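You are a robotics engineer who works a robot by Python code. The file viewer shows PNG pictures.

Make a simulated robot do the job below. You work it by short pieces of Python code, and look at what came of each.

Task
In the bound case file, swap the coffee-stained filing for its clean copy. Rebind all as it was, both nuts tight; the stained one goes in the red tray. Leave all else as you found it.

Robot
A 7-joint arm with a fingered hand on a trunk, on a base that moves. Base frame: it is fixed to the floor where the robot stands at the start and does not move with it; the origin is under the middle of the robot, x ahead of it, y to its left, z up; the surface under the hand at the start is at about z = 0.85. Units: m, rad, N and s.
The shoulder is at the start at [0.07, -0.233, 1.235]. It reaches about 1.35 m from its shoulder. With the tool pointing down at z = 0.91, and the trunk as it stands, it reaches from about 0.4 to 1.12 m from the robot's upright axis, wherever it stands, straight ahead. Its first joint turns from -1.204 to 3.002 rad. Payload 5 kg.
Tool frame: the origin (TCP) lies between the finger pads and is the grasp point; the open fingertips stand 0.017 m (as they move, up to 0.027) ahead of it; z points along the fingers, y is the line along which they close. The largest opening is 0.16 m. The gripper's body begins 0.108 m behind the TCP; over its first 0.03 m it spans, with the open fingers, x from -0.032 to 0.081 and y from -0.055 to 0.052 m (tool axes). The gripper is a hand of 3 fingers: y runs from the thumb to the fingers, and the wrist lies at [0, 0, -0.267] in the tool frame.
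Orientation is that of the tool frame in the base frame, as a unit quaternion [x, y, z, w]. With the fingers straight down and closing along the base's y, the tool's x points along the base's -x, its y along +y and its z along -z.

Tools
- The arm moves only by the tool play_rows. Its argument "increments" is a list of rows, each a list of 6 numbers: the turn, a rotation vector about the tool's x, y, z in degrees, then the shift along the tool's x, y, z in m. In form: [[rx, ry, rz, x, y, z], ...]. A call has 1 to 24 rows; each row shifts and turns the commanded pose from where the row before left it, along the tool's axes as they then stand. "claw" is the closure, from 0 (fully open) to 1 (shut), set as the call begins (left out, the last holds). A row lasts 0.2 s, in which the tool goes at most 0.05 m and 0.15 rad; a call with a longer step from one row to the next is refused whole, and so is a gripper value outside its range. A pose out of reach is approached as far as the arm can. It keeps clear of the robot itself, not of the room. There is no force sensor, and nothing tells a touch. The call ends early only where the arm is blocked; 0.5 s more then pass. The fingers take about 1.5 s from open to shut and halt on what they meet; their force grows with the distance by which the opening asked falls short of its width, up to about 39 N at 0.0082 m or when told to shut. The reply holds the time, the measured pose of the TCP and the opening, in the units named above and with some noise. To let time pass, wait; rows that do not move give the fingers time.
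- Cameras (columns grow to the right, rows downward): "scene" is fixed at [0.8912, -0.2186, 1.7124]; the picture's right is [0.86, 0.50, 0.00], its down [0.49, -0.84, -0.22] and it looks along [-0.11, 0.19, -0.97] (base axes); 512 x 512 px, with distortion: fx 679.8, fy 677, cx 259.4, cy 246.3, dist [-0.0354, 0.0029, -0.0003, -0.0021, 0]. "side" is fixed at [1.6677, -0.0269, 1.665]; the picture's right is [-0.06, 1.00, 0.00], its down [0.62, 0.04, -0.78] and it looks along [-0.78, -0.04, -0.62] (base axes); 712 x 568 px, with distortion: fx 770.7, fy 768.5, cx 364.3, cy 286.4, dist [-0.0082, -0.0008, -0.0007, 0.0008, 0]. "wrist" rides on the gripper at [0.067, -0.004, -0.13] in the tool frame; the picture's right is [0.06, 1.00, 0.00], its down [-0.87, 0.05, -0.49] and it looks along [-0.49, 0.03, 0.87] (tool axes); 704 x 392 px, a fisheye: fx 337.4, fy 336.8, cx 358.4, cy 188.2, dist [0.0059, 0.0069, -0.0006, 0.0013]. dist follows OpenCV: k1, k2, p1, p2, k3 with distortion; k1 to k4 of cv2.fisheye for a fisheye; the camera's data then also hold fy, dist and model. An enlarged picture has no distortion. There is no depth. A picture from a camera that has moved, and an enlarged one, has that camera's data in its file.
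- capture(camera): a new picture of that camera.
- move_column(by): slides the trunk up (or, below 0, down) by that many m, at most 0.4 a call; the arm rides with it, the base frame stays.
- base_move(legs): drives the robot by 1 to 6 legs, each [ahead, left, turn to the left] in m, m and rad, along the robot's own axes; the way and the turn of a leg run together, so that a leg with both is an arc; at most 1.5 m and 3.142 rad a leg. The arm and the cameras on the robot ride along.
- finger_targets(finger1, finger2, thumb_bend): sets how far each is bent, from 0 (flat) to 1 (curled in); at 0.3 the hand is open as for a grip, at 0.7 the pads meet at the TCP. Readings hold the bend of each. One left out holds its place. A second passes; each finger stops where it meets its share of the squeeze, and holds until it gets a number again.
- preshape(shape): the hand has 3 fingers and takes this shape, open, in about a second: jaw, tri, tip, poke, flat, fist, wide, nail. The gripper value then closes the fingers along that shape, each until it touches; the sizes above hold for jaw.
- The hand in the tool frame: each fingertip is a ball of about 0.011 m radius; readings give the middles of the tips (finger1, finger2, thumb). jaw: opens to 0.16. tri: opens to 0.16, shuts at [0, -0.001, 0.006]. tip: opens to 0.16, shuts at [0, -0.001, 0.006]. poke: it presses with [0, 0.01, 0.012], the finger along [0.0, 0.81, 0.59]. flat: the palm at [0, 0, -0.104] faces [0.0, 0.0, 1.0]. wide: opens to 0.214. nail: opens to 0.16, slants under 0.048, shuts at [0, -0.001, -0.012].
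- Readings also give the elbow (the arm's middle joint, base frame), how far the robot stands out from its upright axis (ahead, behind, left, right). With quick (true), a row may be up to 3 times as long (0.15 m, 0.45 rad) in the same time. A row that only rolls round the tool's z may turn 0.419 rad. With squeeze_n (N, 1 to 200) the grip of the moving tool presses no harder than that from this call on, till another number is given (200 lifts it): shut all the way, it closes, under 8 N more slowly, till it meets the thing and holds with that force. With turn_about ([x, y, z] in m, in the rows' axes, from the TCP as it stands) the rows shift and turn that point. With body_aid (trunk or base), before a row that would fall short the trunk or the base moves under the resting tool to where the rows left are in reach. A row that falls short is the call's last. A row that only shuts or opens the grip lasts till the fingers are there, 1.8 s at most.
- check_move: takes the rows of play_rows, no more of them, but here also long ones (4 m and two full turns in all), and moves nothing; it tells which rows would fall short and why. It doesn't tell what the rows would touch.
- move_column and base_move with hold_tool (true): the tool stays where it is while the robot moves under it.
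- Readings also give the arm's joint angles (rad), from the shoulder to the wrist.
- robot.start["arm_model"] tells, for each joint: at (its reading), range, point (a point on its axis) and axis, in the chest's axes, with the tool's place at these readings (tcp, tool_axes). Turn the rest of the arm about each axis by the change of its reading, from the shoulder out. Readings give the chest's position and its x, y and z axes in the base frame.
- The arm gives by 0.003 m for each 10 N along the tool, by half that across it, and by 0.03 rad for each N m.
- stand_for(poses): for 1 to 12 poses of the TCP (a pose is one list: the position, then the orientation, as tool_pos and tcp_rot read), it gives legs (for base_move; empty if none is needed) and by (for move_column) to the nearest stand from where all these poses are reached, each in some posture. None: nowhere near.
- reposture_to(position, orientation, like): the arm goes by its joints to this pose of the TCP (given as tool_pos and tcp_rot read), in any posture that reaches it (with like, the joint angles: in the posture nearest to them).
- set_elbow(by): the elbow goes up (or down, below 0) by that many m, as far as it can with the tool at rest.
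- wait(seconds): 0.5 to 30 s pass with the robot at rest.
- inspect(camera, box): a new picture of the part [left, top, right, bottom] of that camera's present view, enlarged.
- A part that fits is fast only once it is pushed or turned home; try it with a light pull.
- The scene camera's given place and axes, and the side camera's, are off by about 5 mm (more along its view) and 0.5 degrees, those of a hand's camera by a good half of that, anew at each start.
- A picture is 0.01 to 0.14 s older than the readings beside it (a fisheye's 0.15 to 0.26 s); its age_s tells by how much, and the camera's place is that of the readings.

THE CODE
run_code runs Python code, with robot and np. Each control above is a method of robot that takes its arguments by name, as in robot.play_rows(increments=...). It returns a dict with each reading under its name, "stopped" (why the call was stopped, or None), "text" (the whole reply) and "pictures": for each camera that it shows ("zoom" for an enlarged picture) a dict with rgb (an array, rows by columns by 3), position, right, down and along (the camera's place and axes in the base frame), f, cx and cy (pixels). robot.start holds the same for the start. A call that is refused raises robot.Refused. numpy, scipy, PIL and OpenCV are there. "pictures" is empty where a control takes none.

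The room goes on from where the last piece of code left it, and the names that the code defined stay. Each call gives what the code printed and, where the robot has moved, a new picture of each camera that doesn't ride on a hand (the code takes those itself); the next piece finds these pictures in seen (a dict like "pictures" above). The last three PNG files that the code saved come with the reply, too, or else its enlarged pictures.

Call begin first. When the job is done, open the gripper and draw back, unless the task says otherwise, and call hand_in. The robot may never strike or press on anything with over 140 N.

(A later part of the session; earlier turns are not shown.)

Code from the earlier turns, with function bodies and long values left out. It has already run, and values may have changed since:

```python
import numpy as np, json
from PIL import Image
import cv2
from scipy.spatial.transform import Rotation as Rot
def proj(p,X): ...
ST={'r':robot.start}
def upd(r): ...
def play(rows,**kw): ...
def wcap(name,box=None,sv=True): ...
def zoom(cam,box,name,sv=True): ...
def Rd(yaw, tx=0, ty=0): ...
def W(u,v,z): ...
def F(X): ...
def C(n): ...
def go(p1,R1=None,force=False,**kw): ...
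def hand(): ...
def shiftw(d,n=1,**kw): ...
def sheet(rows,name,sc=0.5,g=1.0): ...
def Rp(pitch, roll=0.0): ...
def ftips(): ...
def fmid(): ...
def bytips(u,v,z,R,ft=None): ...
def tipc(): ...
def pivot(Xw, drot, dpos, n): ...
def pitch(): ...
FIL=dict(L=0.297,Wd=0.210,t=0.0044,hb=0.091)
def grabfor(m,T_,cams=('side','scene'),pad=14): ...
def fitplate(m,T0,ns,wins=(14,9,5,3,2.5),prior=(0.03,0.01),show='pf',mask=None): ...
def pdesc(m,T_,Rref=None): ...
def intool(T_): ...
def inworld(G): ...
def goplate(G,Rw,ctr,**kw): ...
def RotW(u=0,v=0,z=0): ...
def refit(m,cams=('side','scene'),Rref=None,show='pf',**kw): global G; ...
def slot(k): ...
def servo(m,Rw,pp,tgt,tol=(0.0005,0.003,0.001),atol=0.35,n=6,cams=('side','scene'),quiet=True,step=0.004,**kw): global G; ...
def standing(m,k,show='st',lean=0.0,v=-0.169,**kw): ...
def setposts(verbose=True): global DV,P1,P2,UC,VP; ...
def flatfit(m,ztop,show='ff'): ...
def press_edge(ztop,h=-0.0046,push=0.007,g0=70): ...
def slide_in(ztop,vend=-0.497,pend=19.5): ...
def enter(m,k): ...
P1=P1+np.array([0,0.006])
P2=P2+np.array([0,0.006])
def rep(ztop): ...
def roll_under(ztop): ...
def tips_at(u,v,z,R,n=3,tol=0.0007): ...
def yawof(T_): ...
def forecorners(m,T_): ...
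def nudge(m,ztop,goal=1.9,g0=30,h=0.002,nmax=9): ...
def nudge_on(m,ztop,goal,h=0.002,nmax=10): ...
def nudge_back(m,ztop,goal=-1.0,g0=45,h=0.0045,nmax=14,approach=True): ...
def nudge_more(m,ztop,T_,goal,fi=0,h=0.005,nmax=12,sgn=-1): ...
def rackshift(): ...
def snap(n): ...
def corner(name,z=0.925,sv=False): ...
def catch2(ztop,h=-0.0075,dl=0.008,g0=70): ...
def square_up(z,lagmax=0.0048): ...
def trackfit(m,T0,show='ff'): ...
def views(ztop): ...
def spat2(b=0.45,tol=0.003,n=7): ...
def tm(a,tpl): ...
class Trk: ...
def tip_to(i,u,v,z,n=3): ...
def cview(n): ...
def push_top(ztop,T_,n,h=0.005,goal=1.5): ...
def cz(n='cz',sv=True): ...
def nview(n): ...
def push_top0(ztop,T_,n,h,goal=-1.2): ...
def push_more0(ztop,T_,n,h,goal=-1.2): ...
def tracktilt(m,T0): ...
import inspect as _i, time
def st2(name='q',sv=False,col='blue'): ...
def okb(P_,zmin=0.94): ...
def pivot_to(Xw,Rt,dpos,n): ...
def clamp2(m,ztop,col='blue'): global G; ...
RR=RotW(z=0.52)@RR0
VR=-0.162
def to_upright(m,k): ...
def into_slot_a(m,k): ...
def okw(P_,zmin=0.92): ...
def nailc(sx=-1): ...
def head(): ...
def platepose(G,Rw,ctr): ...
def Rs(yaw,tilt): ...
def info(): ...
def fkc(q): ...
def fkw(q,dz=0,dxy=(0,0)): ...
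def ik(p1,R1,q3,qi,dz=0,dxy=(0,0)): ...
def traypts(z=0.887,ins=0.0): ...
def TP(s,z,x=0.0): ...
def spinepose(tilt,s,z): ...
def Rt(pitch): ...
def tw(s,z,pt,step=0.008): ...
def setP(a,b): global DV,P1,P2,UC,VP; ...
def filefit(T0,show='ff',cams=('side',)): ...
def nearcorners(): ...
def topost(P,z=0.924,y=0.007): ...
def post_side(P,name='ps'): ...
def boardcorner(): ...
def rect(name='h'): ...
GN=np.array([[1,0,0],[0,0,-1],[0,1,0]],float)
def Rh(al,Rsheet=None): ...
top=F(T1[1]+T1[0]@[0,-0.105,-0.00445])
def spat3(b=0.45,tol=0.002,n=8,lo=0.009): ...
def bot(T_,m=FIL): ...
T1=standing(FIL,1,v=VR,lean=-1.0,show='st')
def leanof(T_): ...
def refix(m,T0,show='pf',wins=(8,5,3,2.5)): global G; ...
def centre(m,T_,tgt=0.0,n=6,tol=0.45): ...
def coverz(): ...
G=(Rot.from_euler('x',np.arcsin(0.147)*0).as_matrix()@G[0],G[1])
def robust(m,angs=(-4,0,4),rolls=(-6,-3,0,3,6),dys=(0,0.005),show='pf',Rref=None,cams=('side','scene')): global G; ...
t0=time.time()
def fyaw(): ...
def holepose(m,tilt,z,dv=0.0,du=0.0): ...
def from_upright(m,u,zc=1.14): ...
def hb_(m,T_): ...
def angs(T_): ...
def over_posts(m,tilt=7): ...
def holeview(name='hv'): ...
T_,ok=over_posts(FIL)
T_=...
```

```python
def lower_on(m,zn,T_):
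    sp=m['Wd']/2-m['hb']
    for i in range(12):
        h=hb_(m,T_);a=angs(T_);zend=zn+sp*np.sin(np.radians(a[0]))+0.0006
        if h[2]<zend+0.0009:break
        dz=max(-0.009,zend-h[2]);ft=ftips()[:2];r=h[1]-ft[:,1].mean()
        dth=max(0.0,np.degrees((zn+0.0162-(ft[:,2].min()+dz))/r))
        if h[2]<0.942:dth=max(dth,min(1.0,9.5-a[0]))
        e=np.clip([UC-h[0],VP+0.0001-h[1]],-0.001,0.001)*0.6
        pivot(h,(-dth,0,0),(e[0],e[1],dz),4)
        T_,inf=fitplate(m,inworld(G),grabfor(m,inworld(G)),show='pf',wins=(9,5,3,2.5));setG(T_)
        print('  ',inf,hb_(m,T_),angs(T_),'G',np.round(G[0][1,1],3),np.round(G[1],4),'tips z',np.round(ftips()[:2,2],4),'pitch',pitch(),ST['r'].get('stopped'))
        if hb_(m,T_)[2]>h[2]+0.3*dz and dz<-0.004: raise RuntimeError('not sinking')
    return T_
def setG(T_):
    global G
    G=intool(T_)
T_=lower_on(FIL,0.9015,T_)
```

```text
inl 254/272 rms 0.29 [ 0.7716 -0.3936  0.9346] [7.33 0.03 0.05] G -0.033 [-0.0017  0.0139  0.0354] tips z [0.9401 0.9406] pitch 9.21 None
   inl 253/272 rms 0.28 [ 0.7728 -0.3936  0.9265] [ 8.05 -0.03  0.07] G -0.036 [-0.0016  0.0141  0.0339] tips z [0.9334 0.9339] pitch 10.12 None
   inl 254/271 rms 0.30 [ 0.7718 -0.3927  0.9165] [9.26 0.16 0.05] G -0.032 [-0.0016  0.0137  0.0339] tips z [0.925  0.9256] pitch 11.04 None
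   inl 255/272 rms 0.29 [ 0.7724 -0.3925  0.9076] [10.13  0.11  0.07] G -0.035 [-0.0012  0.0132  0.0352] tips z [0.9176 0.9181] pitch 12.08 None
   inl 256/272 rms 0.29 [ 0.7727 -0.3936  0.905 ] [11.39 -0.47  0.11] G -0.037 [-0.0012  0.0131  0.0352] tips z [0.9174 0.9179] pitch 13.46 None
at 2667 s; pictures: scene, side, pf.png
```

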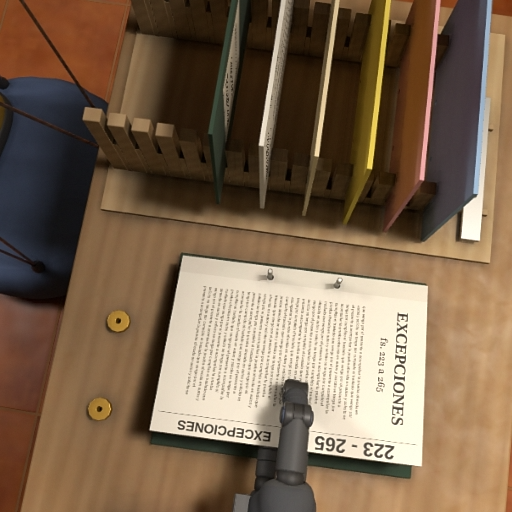

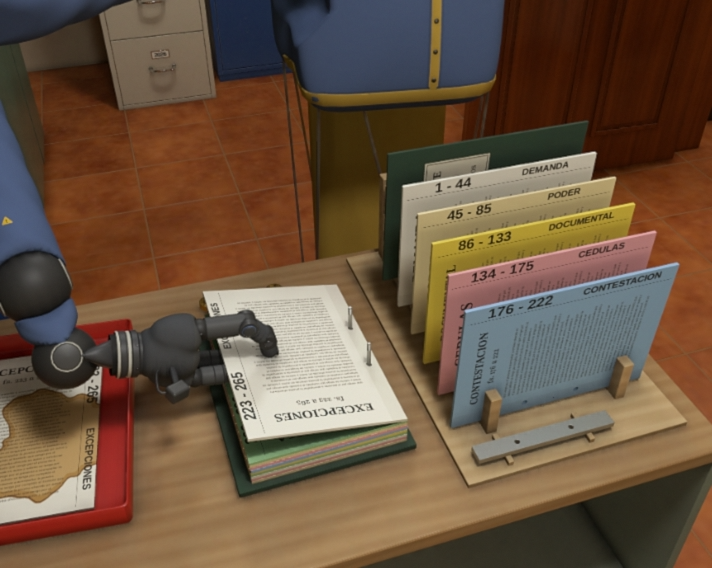

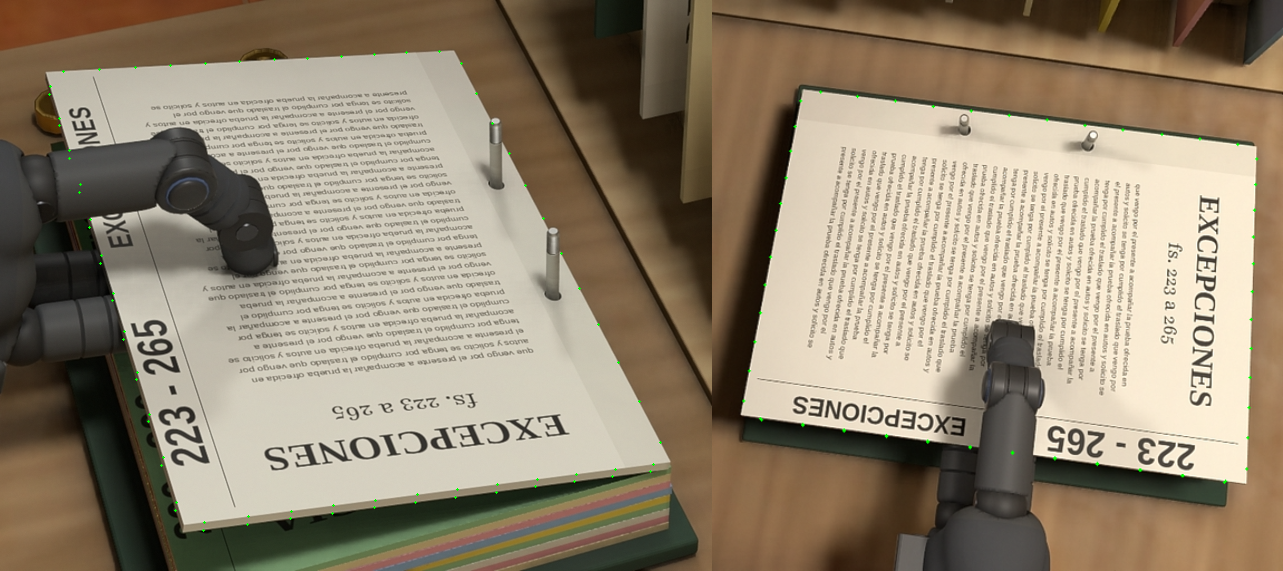

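```python
def let_go(m,zn):
    play([[0]*6],squeeze_n=200)
    upd(robot.finger_targets(thumb_bend=0.64));upd(robot.finger_targets(thumb_bend=0.45));hand()
    ve=VP-(m['hb']+m['Wd']/2)+0.0003;sy=np.tan(np.radians(fyaw()))
    def to(v,z,pt,n):
        c=tipc();Rt_=RotW(z=fyaw())@Rp(pt);pivot_to(c,Rt_,(UC-sy*(v-VP)-c[0],v-c[1],z-c[2]),n)
        if ST['r'].get('stopped'):raise RuntimeError(ST['r']['stopped'])
    vl=VP-0.196
    to(tipc()[1]-0.03,zn+0.0165,16,6)
    to(vl+0.012,zn+0.016,19,9)
    to(vl-0.002,zn+0.0155,20,5)
    to(vl-0.011,zn+0.011,20,5)
    to(vl-0.016,zn+0.0055,20,4)
    to(min(ve,vl)-0.024,zn+0.003,20,5)
    shiftw([0,-0.02,0.01],3);shiftw([0,0,0.06],3)
let_go(FIL,0.9015)
T_=flatfit(FIL,0.906);setposts()
c=proj(C('D0'),W(0.925,VP-0.177,0.90))[0];zoom('side',[c[0]-50,c[1]-40,c[0]+50,c[1]+40],'q1',True)
```

```text
fingers gap 0.0715 bend [0.57, 0.56, 0.47] tips [[0.0153, 0.0247, 0.0208], [-0.0142, 0.0276, 0.02], [0.0002, -0.0588, 0.0036]]
inl 260/260 rms 0.31 ctr [ 0.7748 -0.4829  0.9062] rot(u,v,z) [-0.09 -0.07  1.23] holes [ 0.7728 -0.3919  0.9061]
posts [[0.7326, -0.3941, 0.95], [0.8122, -0.3925, 0.95]] dist 0.07966107790244054
at 2684 s; pictures: scene, side, ff.png, q1.png
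```

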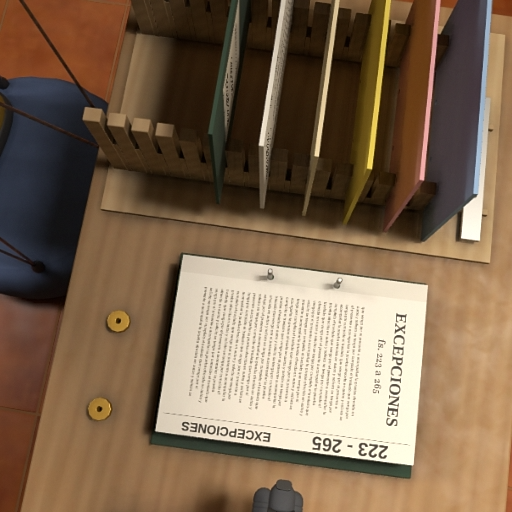

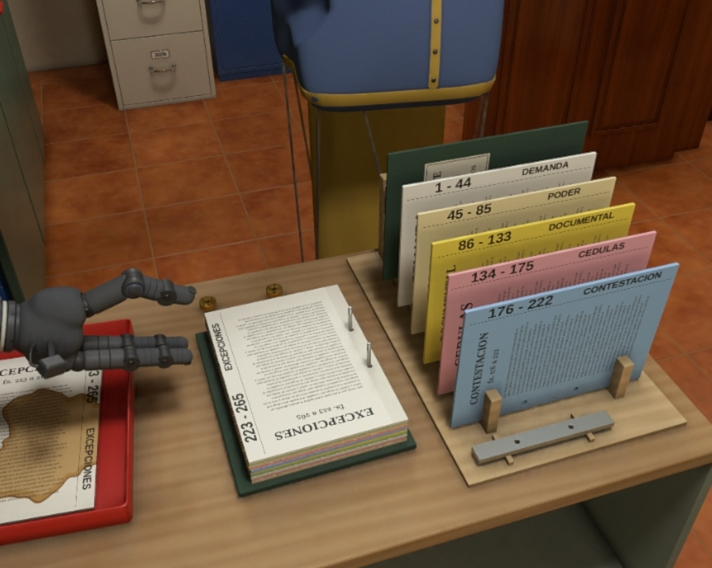

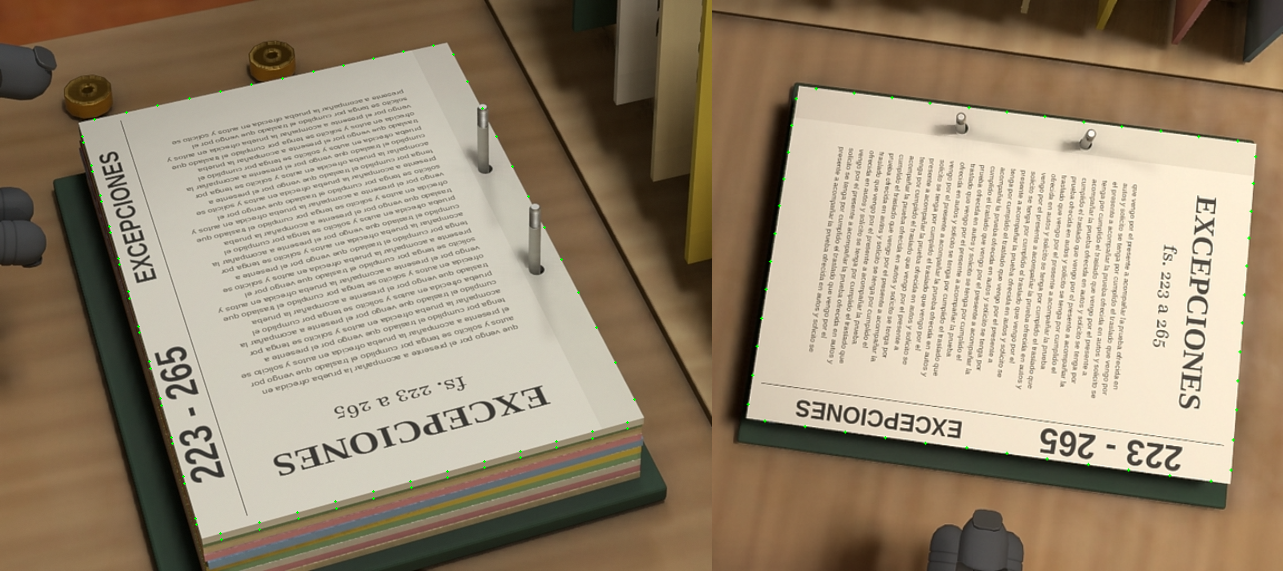

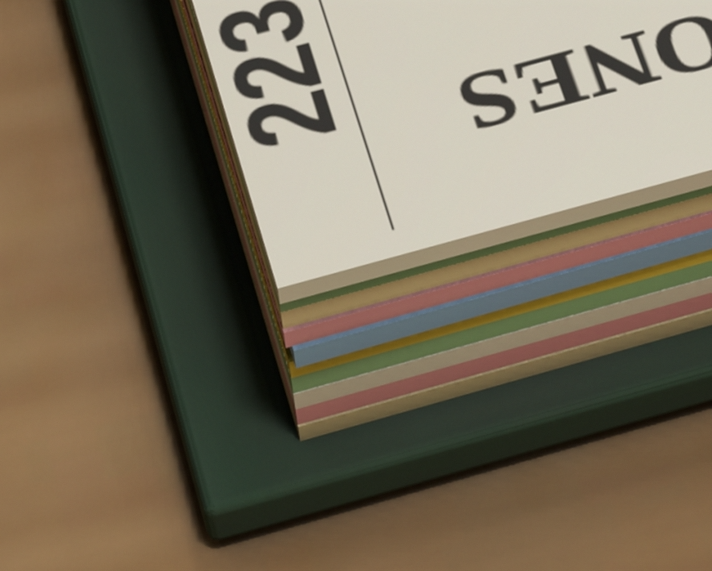

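```python
def to_rack_side(k):
    go(W(0.7745,-0.60,1.06),Rp(45),verbose=False);go(W(0.7745,-0.56,1.10),Rp(80),verbose=False);go(W(0.78,-0.52,1.15),Rd(315),verbose=False)
    go(W(max(slot(k)['u'],0.70),-0.47,1.17),Rd(270),verbose=False)
def pick_a(m,k,depth=0.088,al=8,lean=0.5):
    global T1,top
    s=slot(k)
    if not spat3(0.45):raise RuntimeError('fingers uneven')
    upd(robot.finger_targets(thumb_bend=0.56));hand()
    T1=standing(m,k,v=VR,lean=lean,show=None)
    top=F(T1[1]+T1[0]@[0,-m['Wd']/2,-m['t']]);R_=Rh(al)
    ub=min(top[0],s['u']-m['t']/2)-0.011-0.005;zt=top[2]-depth
    go(bytips(ub,-0.36,max(top[2]+0.06,1.17),R_,fmid()),R_,verbose=False)
    go(bytips(ub,top[1],top[2]+0.05,R_,fmid()),R_,step=0.03,verbose=False)
    tips_at(ub,top[1],top[2]+0.015,R_);wcap('w0',None,False)
    tips_at(ub,top[1],top[2]-0.03,R_);wcap('w1',None,False)
    tips_at(ub,top[1],zt,R_);wcap('w2',None,False)
    upd(robot.finger_targets(thumb_bend=0.64))
    tips_at(s['u']-m['t']/2-0.011+0.002,top[1],zt,R_);print(np.round(ftips(),4))
    play([[0]*6],squeeze_n=20)
    upd(robot.finger_targets(thumb_bend=1.0));upd(robot.wait(seconds=1.0));hand();wcap('w3',None,False)
    sheet([['w0','w1'],['w2','w3']],'ww',0.7,1.4)
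    T_=standing(m,k,v=VR,lean=-0.5,show=None);setG(T_)
    T_=centre(m,T_,-0.2)
    z0=bot(T_,m)[2];shiftw([0,0,0.005],3)
    T_=refix(m,(T_[0],T_[1]+W(0,0,0.003)));print('rose',bot(T_,m)[2]-z0)
    return T_,bot(T_,m)[2]-z0
to_rack_side(14)
T_,rose=pick_a(FIL,14,lean=1.3)
```

```text
fingers [0.0325 0.0306] [0.0002, 0.0241, 0.0035] -> [0.0181 0.0171]
fingers gap 0.0425 bend [0.6, 0.62, 0.44] tips [[0.0149, 0.0171, 0.019], [-0.0146, 0.0171, 0.018], [0.0, -0.0347, 0.0035]]
14 inl 137/154 rms 0.46 ctr [ 0.923  -0.1623  0.9689] rot(u,v,z) [-0.93  0.5   0.91] holes [ 0.9222 -0.1637  0.8779] top [ 0.9239 -0.1605  1.0738] bottom [ 0.9221 -0.164   0.8639] slot u 0.9174
[[ 0.9071 -0.1757  0.9849]
 [ 0.9082 -0.1461  0.9862]
 [ 0.9466 -0.1602  0.9971]]
fingers gap 0.0231 bend [0.6, 0.6, 0.8] tips [[0.0147, 0.0204, 0.0189], [-0.0147, 0.0197, 0.0174], [0.0003, 0.0014, -0.0104]]
14 inl 232/248 rms 0.37 ctr [ 0.9179 -0.1626  0.9688] rot(u,v,z) [-0.16 -1.15  0.1 ] holes [ 0.9197 -0.1629  0.8778] top [ 0.9157 -0.1623  1.0738] bottom [ 0.92   -0.1629  0.8638] slot u 0.9174
   inl 235/252 rms 0.37 lean -0.84 bottom [ 0.9196 -0.163   0.8637] G -0.145 [0.0026 0.0071 0.0329] fy [0.0204 0.0197] thumb [0.002, -0.0095]
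   inl 230/248 rms 0.35 lean -0.26 bottom [ 0.9189 -0.1629  0.8638] G -0.135 [0.0011 0.0078 0.0324] fy [0.0222 0.0202] thumb [0.0014, -0.0109]
   inl 233/248 rms 0.37 lean -0.44 bottom [ 0.9191 -0.1626  0.8683] G -0.134 [0.0029 0.0075 0.0331] fy [0.0222 0.0202] thumb [0.0008, -0.0106]
rose 0.004457348360656144
at 2729 s; pictures: scene, side, ww.png, pf.png
```

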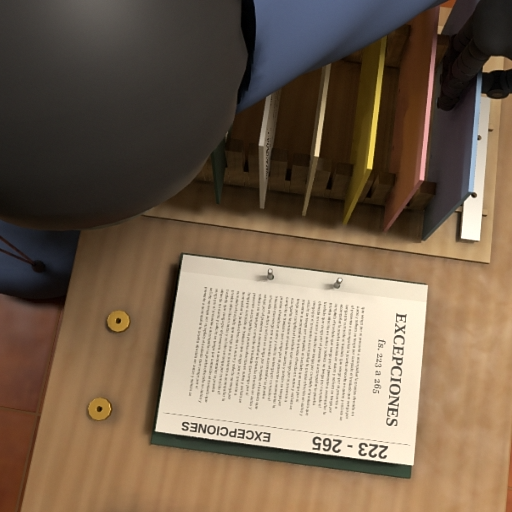

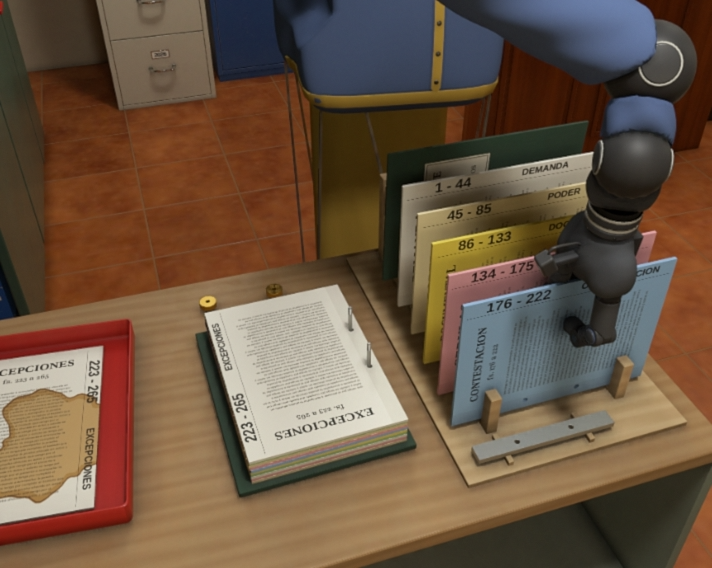

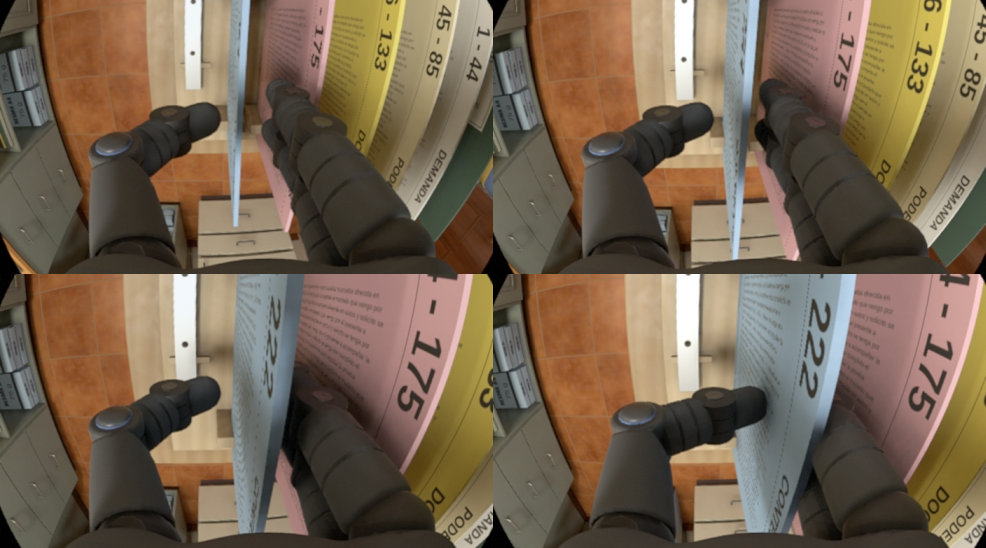

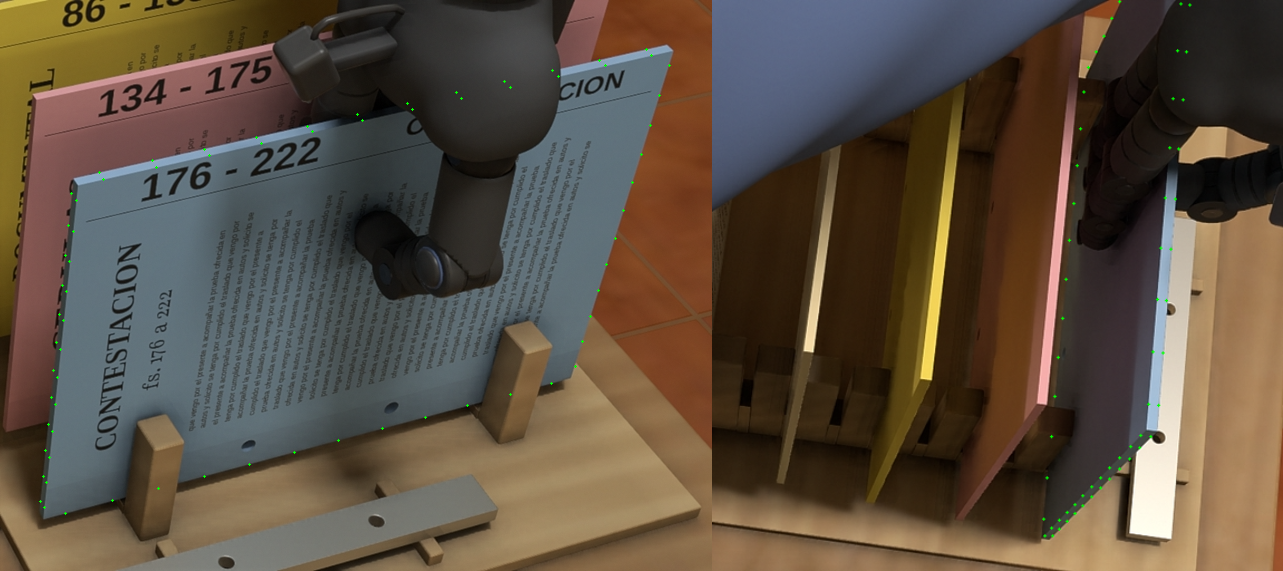

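```python
def goodfit(m,Rref=None):
    T0=inworld(G);G0=G
    T_,inf=fitplate(m,T0,grabfor(m,T0,pad=20),show='pf');a,b=map(int,inf.split()[1].split('/'))
    if a/b>0.87:
        setG(T_);print(inf,pdesc(m,T_,Rref),'G',np.round(np.degrees(Rot.from_matrix(G[0]@GN.T).as_rotvec()),1),np.round(G[1],4));return T_
    print('poor',inf);return robust(m,angs=(-5,-2,2),rolls=(-4,0,4),dys=(0.003,),Rref=Rref)
def pick_b(m,k,T_):
    s=slot(k)
    for i in range(5):
        z0=bot(T_,m)[2];du=float(np.clip(0.5*np.radians(-0.2-leanof(T_))*0.12,-0.001,0.001))
        shiftw([du,0,0.012],4);T_=refix(m,inworld(G))
        if bot(T_,m)[2]-z0<0.007:raise RuntimeError('slipping')
    shiftw([0,0,0.03],5)
    zc=max(1.10,F(inworld(G)[1])[2])
    goplate(G,RR,(s['u']+0.004,VR,zc),step=0.01,astep=0.04,verbose=False)
    goplate(G,RR,(s['u']+0.004,-0.50,zc),step=0.025,verbose=False)
    goplate(G,Rs(0,90),(0.765,-0.52,1.11),step=0.02,astep=0.1,verbose=False)
    play([[0]*6],squeeze_n=28)
    upd(robot.finger_targets(thumb_bend=1.0));upd(robot.wait(seconds=1.0));hand()
    goplate(G,Rs(0,50),(0.7745,-0.52,1.09),step=0.02,astep=0.09,verbose=False)
    Rw,ctr=holepose(m,9,1.0,-0.005);goplate(G,Rw,ctr,step=0.02,astep=0.07,verbose=False);hand()
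    return goodfit(m)
T_=pick_b(FIL,14,T_)
```

```text
inl 237/248 rms 0.37 lean -0.02 bottom [ 0.9187 -0.1632  0.8804] G -0.127 [0.0036 0.0084 0.0336] fy [0.0238 0.0224] thumb [0.0021, -0.0112]
   inl 226/245 rms 0.32 lean -0.12 bottom [ 0.9187 -0.1627  0.8916] G -0.129 [0.0022 0.0092 0.0334] fy [0.0238 0.0224] thumb [0.0021, -0.0112]
   inl 236/245 rms 0.35 lean -0.23 bottom [ 0.9187 -0.1627  0.9041] G -0.131 [0.0017 0.0074 0.0336] fy [0.0238 0.0224] thumb [0.002, -0.0109]
   inl 232/243 rms 0.31 lean 0.08 bottom [ 0.9186 -0.1626  0.9163] G -0.126 [0.0028 0.0085 0.035 ] fy [0.0238 0.0224] thumb [0.0035, -0.0118]
   inl 237/245 rms 0.35 lean -0.20 bottom [ 0.9186 -0.1616  0.9283] G -0.128 [0.0029 0.0098 0.0358] fy [0.0238 0.0224] thumb [0.0014, -0.0111]
fingers gap 0.0262 bend [0.56, 0.56, 0.79] tips [[0.0152, 0.0279, 0.0202], [-0.0147, 0.0278, 0.0201], [0.0001, 0.0081, -0.0132]]
fingers gap 0.027 bend [0.56, 0.56, 0.81] tips [[0.0149, 0.0293, 0.0202], [-0.0153, 0.0294, 0.0197], [0.0004, 0.0088, -0.0131]]
inl 248/271 rms 0.34 ctr [ 0.7716 -0.4892  1.0126] rot(u,v,z) [-13.56   0.7    1.26] holes [ 0.7695 -0.4007  0.9913] G [2.8 0.1 0.7] [0.0012 0.0149 0.036 ]
at 2756 s; pictures: scene, side, pf.png
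```

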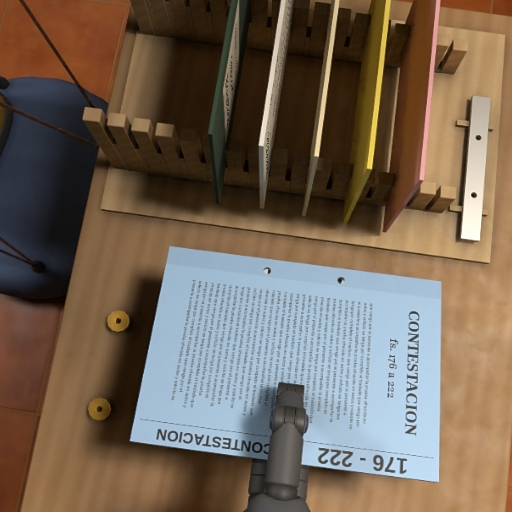

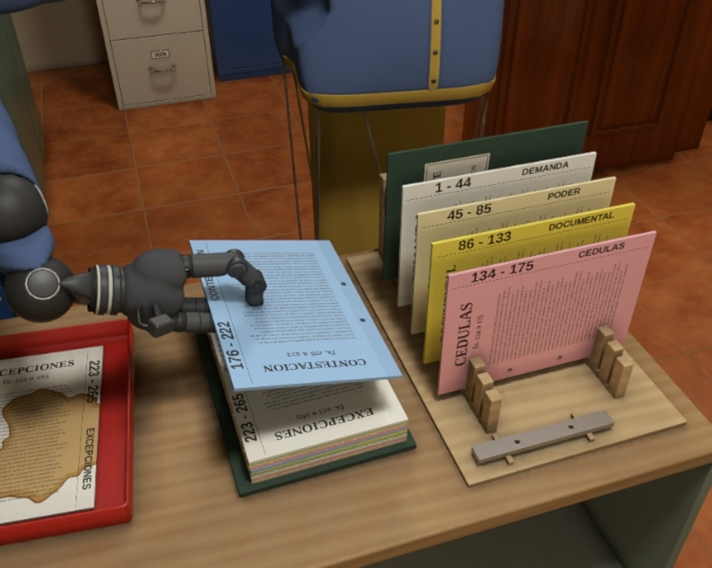

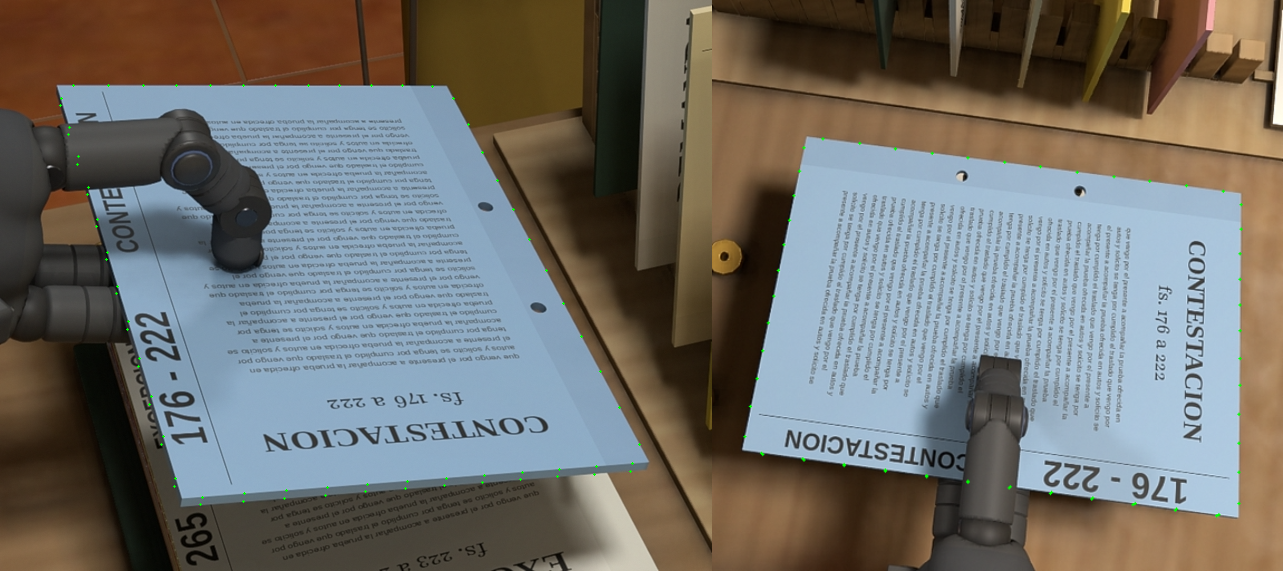

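```python
def thread(m):
    Rw,ctr=holepose(m,7,0.972);goplate(G,Rw,ctr,step=0.008,astep=0.04,verbose=False)
    T_,ok=over_posts(m)
    if not ok:raise RuntimeError('servo')
    a0=angs(T_)
    for i in range(2):
        shiftw([0,0,-0.005],3);T_=refit(m,wins=(8,5,3,2.5));print('  ',hb_(m,T_),angs(T_),np.round(G[0][1,1],3))
    holeview('hv1')
    if hb_(m,T_)[2]>0.9465 or abs(angs(T_)-a0).max()>1.0:raise RuntimeError('not threaded')
    return T_
def put(m,zn):
    T_=thread(m);T_=lower_on(m,zn,T_);let_go(m,zn)
    T_=flatfit(m,zn+m['t']);setposts()
    c=proj(C('D0'),W(0.925,VP-0.177,0.90))[0];zoom('side',[c[0]-50,c[1]-40,c[0]+50,c[1]+40],'q1',True)
    return T_
T_=put(FIL,0.906)
```

```text
servo 1 inl 255/273 rms 0.31 at [ 0.7726 -0.3928  0.9623] err [-0.2 -0.5 -0.3] rot [ 0.15 -0.21 -0.22]
 servo 1 inl 251/273 rms 0.30 at [ 0.7728 -0.3933  0.9541] err [-0.4  0.1  0.4] rot [ 0.19 -0.09 -0.24]
inl 258/273 rms 0.31 ctr [ 0.7753 -0.4829  0.966 ] rot(u,v,z) [-7.22 -0.06  1.4 ] holes [ 0.7731 -0.3927  0.9546]
   [ 0.7731 -0.3932  0.9502] [ 7.22 -0.13  0.27] -0.049
inl 258/273 rms 0.30 ctr [ 0.7747 -0.4833  0.9612] rot(u,v,z) [-7.14 -0.    1.35] holes [ 0.7726 -0.393   0.9499]
   [ 0.7726 -0.3936  0.9455] [ 7.14 -0.08  0.21] -0.048
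   inl 261/273 rms 0.29 [ 0.7723 -0.3929  0.9353] [ 7.33 -0.13  0.24] G -0.046 [0.0004 0.0162 0.0345] tips z [0.9407 0.9407] pitch 9.95 None
   inl 257/273 rms 0.29 [ 0.772  -0.393   0.9262] [ 8.41 -0.03  0.25] G -0.048 [0.0007 0.016  0.0358] tips z [0.9337 0.9337] pitch 11.14 None
   inl 257/273 rms 0.31 [ 0.773  -0.3932  0.9181] [ 9.01 -0.17  0.43] G -0.046 [0.0015 0.016  0.0352] tips z [0.9266 0.9266] pitch 11.66 None
   inl 259/273 rms 0.33 [ 0.7727 -0.3934  0.9092] [11.5  -0.15  0.13] G -0.047 [0.0011 0.0156 0.0343] tips z [0.9217 0.9218] pitch 14.18 None
fingers gap 0.0802 bend [0.55, 0.55, 0.46] tips [[0.0149, 0.0313, 0.0193], [-0.0148, 0.0309, 0.021], [0.0007, -0.0617, 0.0044]]
inl 258/260 rms 0.30 ctr [ 0.7744 -0.4828  0.9108] rot(u,v,z) [-0.07 -0.05  1.18] holes [ 0.7725 -0.3918  0.9107]
posts [[0.7326, -0.394, 0.95], [0.8122, -0.3924, 0.95]] dist 0.07965097876787712
at 2787 s; pictures: scene, side, pf.png, ff.png, q1.png
```

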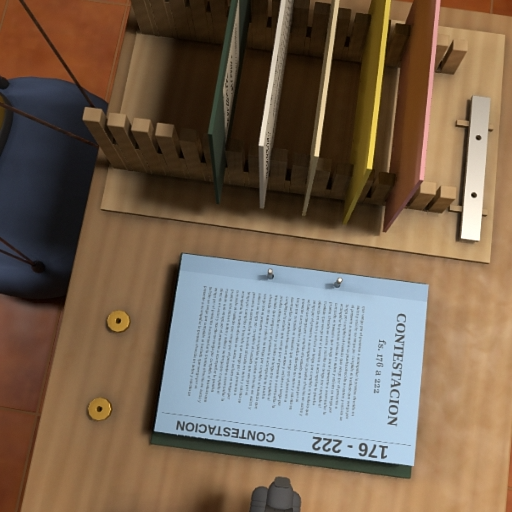

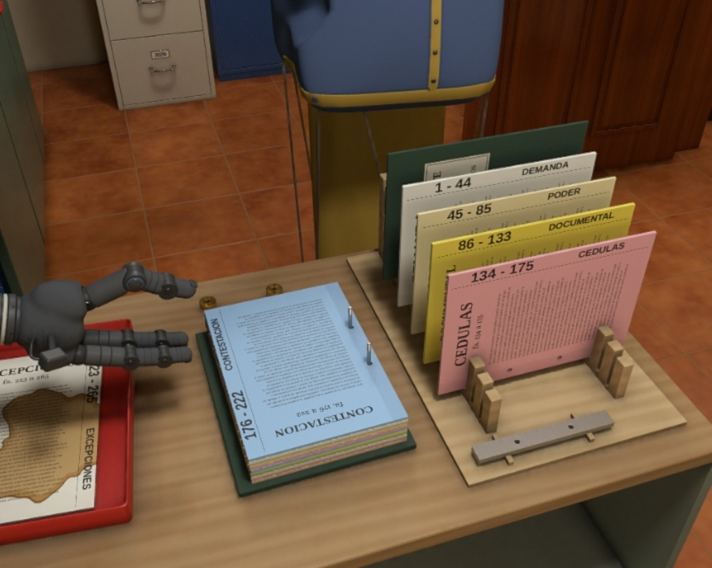

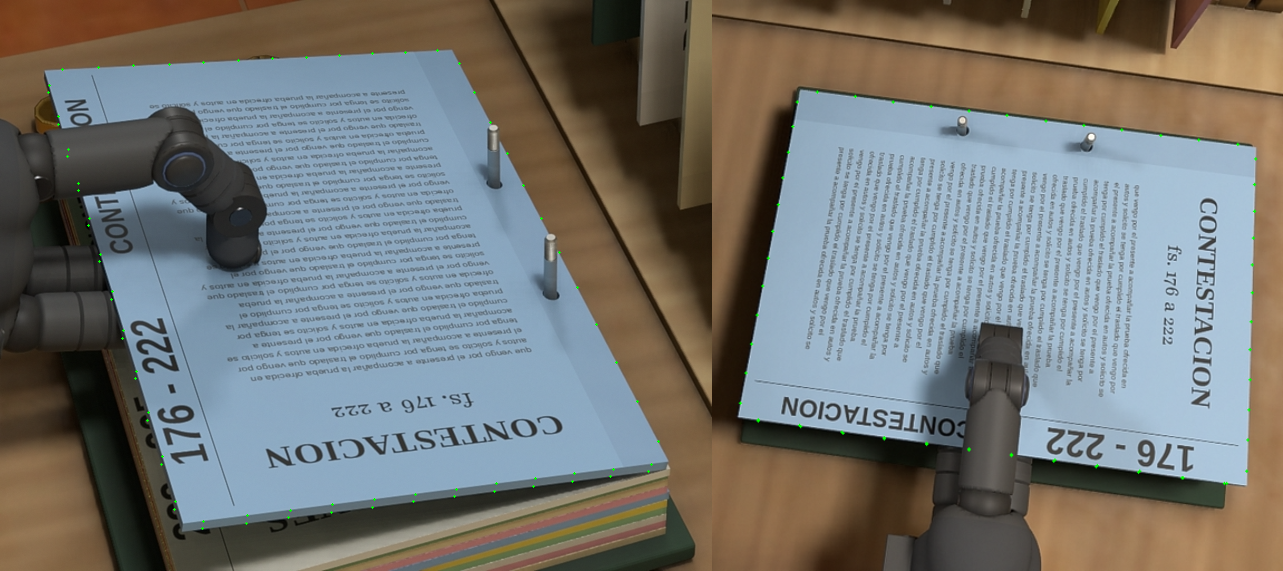

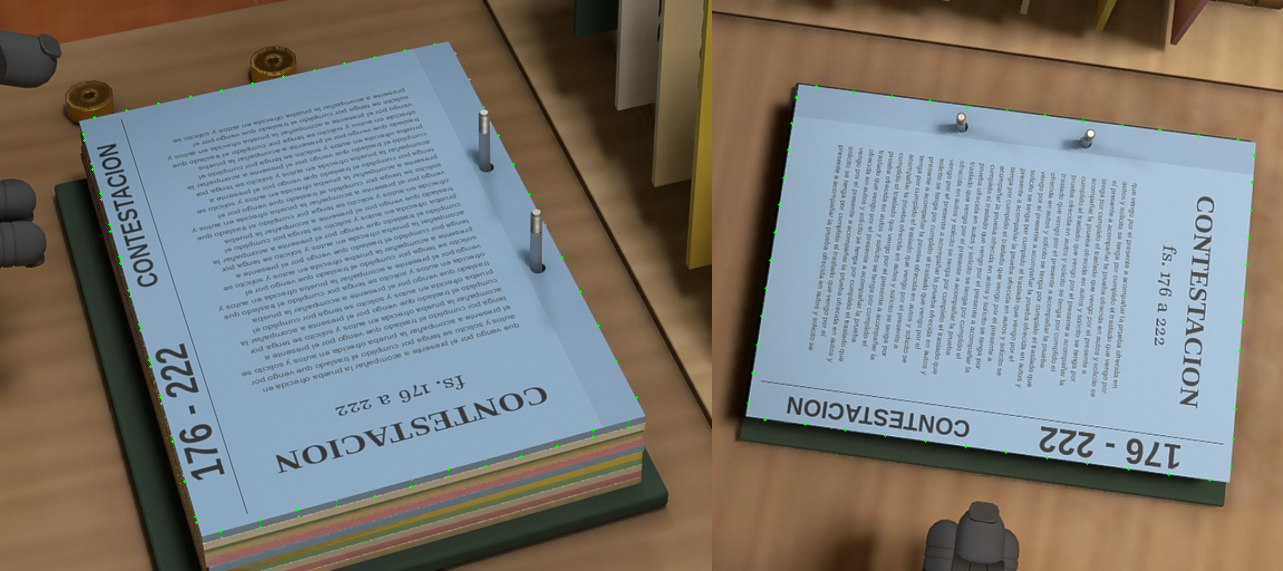

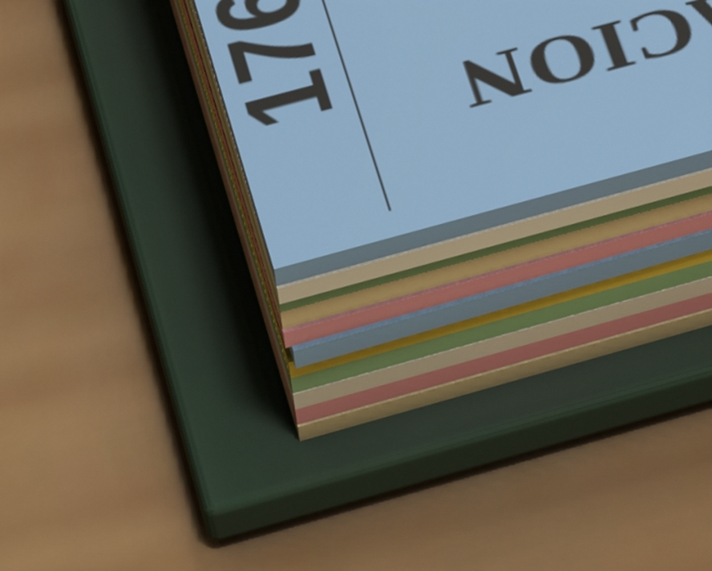

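```python
def pick_a(m,k,depth=0.088,al=8,lean=0.3):
    global T1,top
    s=slot(k)
    T1=standing(m,k,v=VR,lean=lean,show=None)
    to_rack_side(k)
    if not spat3(0.45):raise RuntimeError('fingers uneven')
    upd(robot.finger_targets(thumb_bend=0.56));hand()
    top=F(T1[1]+T1[0]@[0,-m['Wd']/2,-m['t']]);R_=Rh(al)
    ub=min(top[0],s['u']-m['t']/2)-0.011-0.005;zt=top[2]-depth
    go(bytips(ub,-0.36,max(top[2]+0.06,1.17),R_,fmid()),R_,verbose=False)
    go(bytips(ub,top[1],top[2]+0.05,R_,fmid()),R_,step=0.03,verbose=False)
    tips_at(ub,top[1],top[2]+0.015,R_);wcap('w0',None,False)
    tips_at(ub,top[1],top[2]-0.03,R_);wcap('w1',None,False)
    tips_at(ub,top[1],zt,R_);wcap('w2',None,False)
    upd(robot.finger_targets(thumb_bend=0.64))
    tips_at(s['u']-m['t']/2-0.011+0.003,top[1],zt,R_);print(np.round(ftips(),4))
    play([[0]*6],squeeze_n=20)
    upd(robot.finger_targets(thumb_bend=1.0));upd(robot.wait(seconds=1.0));hand();wcap('w3',None,False)
    sheet([['w0','w1'],['w2','w3']],'ww',0.7,1.4)
    T_=standing(m,k,v=VR,lean=-0.5,show=None);setG(T_)
    T_=centre(m,T_,-0.2)
    z0=bot(T_,m)[2];shiftw([0,0,0.005],3)
    T_=refix(m,(T_[0],T_[1]+W(0,0,0.003)));print('rose',bot(T_,m)[2]-z0)
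    return T_,bot(T_,m)[2]-z0
T_,rose=pick_a(FIL,12)
if rose>0.0025:T_=pick_b(FIL,12,T_)
```

```text
12 inl 250/265 rms 0.35 ctr [ 0.8673 -0.1607  0.9806] rot(u,v,z) [-0.15 -0.    0.09] holes [ 0.8673 -0.161   0.8896] top [ 0.8673 -0.1605  1.0856] bottom [ 0.8673 -0.161   0.8756] slot u 0.8656
  fingers [0.0299 0.0309] [0.001, 0.0258, 0.0016] -> [0.0175 0.0115]
  fingers [0.0061 0.008 ] [0.0004, 0.0128, 0.0087] -> [-0.018  -0.0161]
  fingers [0.0302 0.0296] [0.0005, 0.0231, 0.0033] -> [0.0171 0.018 ]
fingers gap 0.0411 bend [0.62, 0.61, 0.44] tips [[0.015, 0.0171, 0.0185], [-0.0154, 0.018, 0.0174], [0.0009, -0.0352, 0.001]]
[[ 0.8562 -0.1757  0.9974]
 [ 0.8553 -0.1453  0.9986]
 [ 0.8938 -0.1605  1.0101]]
fingers gap 0.0227 bend [0.6, 0.6, 0.75] tips [[0.0158, 0.0208, 0.019], [-0.0155, 0.0202, 0.0188], [0.0003, 0.0017, -0.0098]]
12 inl 205/241 rms 0.32 ctr [ 0.8656 -0.1607  0.9806] rot(u,v,z) [-0.19 -1.01  0.15] holes [ 0.8672 -0.161   0.8896] top [ 0.8637 -0.1604  1.0856] bottom [ 0.8674 -0.1611  0.8756] slot u 0.8656
   inl 216/242 rms 0.33 lean -0.46 bottom [ 0.8668 -0.161   0.8757] G -0.136 [-0.0004  0.0097  0.0327] fy [0.0228 0.022 ] thumb [0.0021, -0.0098]
   inl 223/241 rms 0.33 lean -0.11 bottom [ 0.8663 -0.1608  0.8807] G -0.129 [0.0002 0.0093 0.0332] fy [0.0228 0.022 ] thumb [0.0032, -0.0111]
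rose 0.004963496457120131
   inl 220/243 rms 0.34 lean -0.38 bottom [ 0.8665 -0.1612  0.892 ] G -0.13 [0.001  0.0098 0.0334] fy [0.0228 0.023 ] thumb [0.0043, -0.0108]
   inl 223/242 rms 0.36 lean -0.55 bottom [ 0.8666 -0.1616  0.9054] G -0.133 [0.0002 0.0089 0.033 ] fy [0.0228 0.023 ] thumb [0.0025, -0.011]
   inl 224/243 rms 0.36 lean -0.24 bottom [ 0.8662 -0.1614  0.9176] G -0.127 [0.0007 0.0101 0.0333] fy [0.0228 0.023 ] thumb [0.0033, -0.0109]
   inl 224/245 rms 0.34 lean -0.27 bottom [ 0.8661 -0.1607  0.9288] G -0.128 [0.0003 0.0094 0.0327] fy [0.0228 0.023 ] thumb [0.0039, -0.0115]
   inl 123/168 rms 0.45 lean 1.28 bottom [ 0.8638 -0.1608  0.9415] G -0.109 [-0.      0.0097  0.0337] fy [0.0241 0.023 ] thumb [0.0037, -0.0102]
fingers gap 0.0262 bend [0.56, 0.56, 0.82] tips [[0.0153, 0.0295, 0.02], [-0.015, 0.0285, 0.0195], [-0.0002, 0.0089, -0.0131]]
fingers gap 0.0268 bend [0.56, 0.56, 0.82] tips [[0.0149, 0.0296, 0.0198], [-0.015, 0.0303, 0.0205], [-0.0004, 0.0095, -0.013]]
inl 249/272 rms 0.32 ctr [ 0.775  -0.4875  1.0119] rot(u,v,z) [-12.92  -1.85   1.38] holes [ 0.7731 -0.3989  0.9915] G [ 2.6 -0.2 -0.5] [-0.0029  0.0155  0.0347]
at 2862 s; pictures: scene, side, ww.png, pf.png
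```

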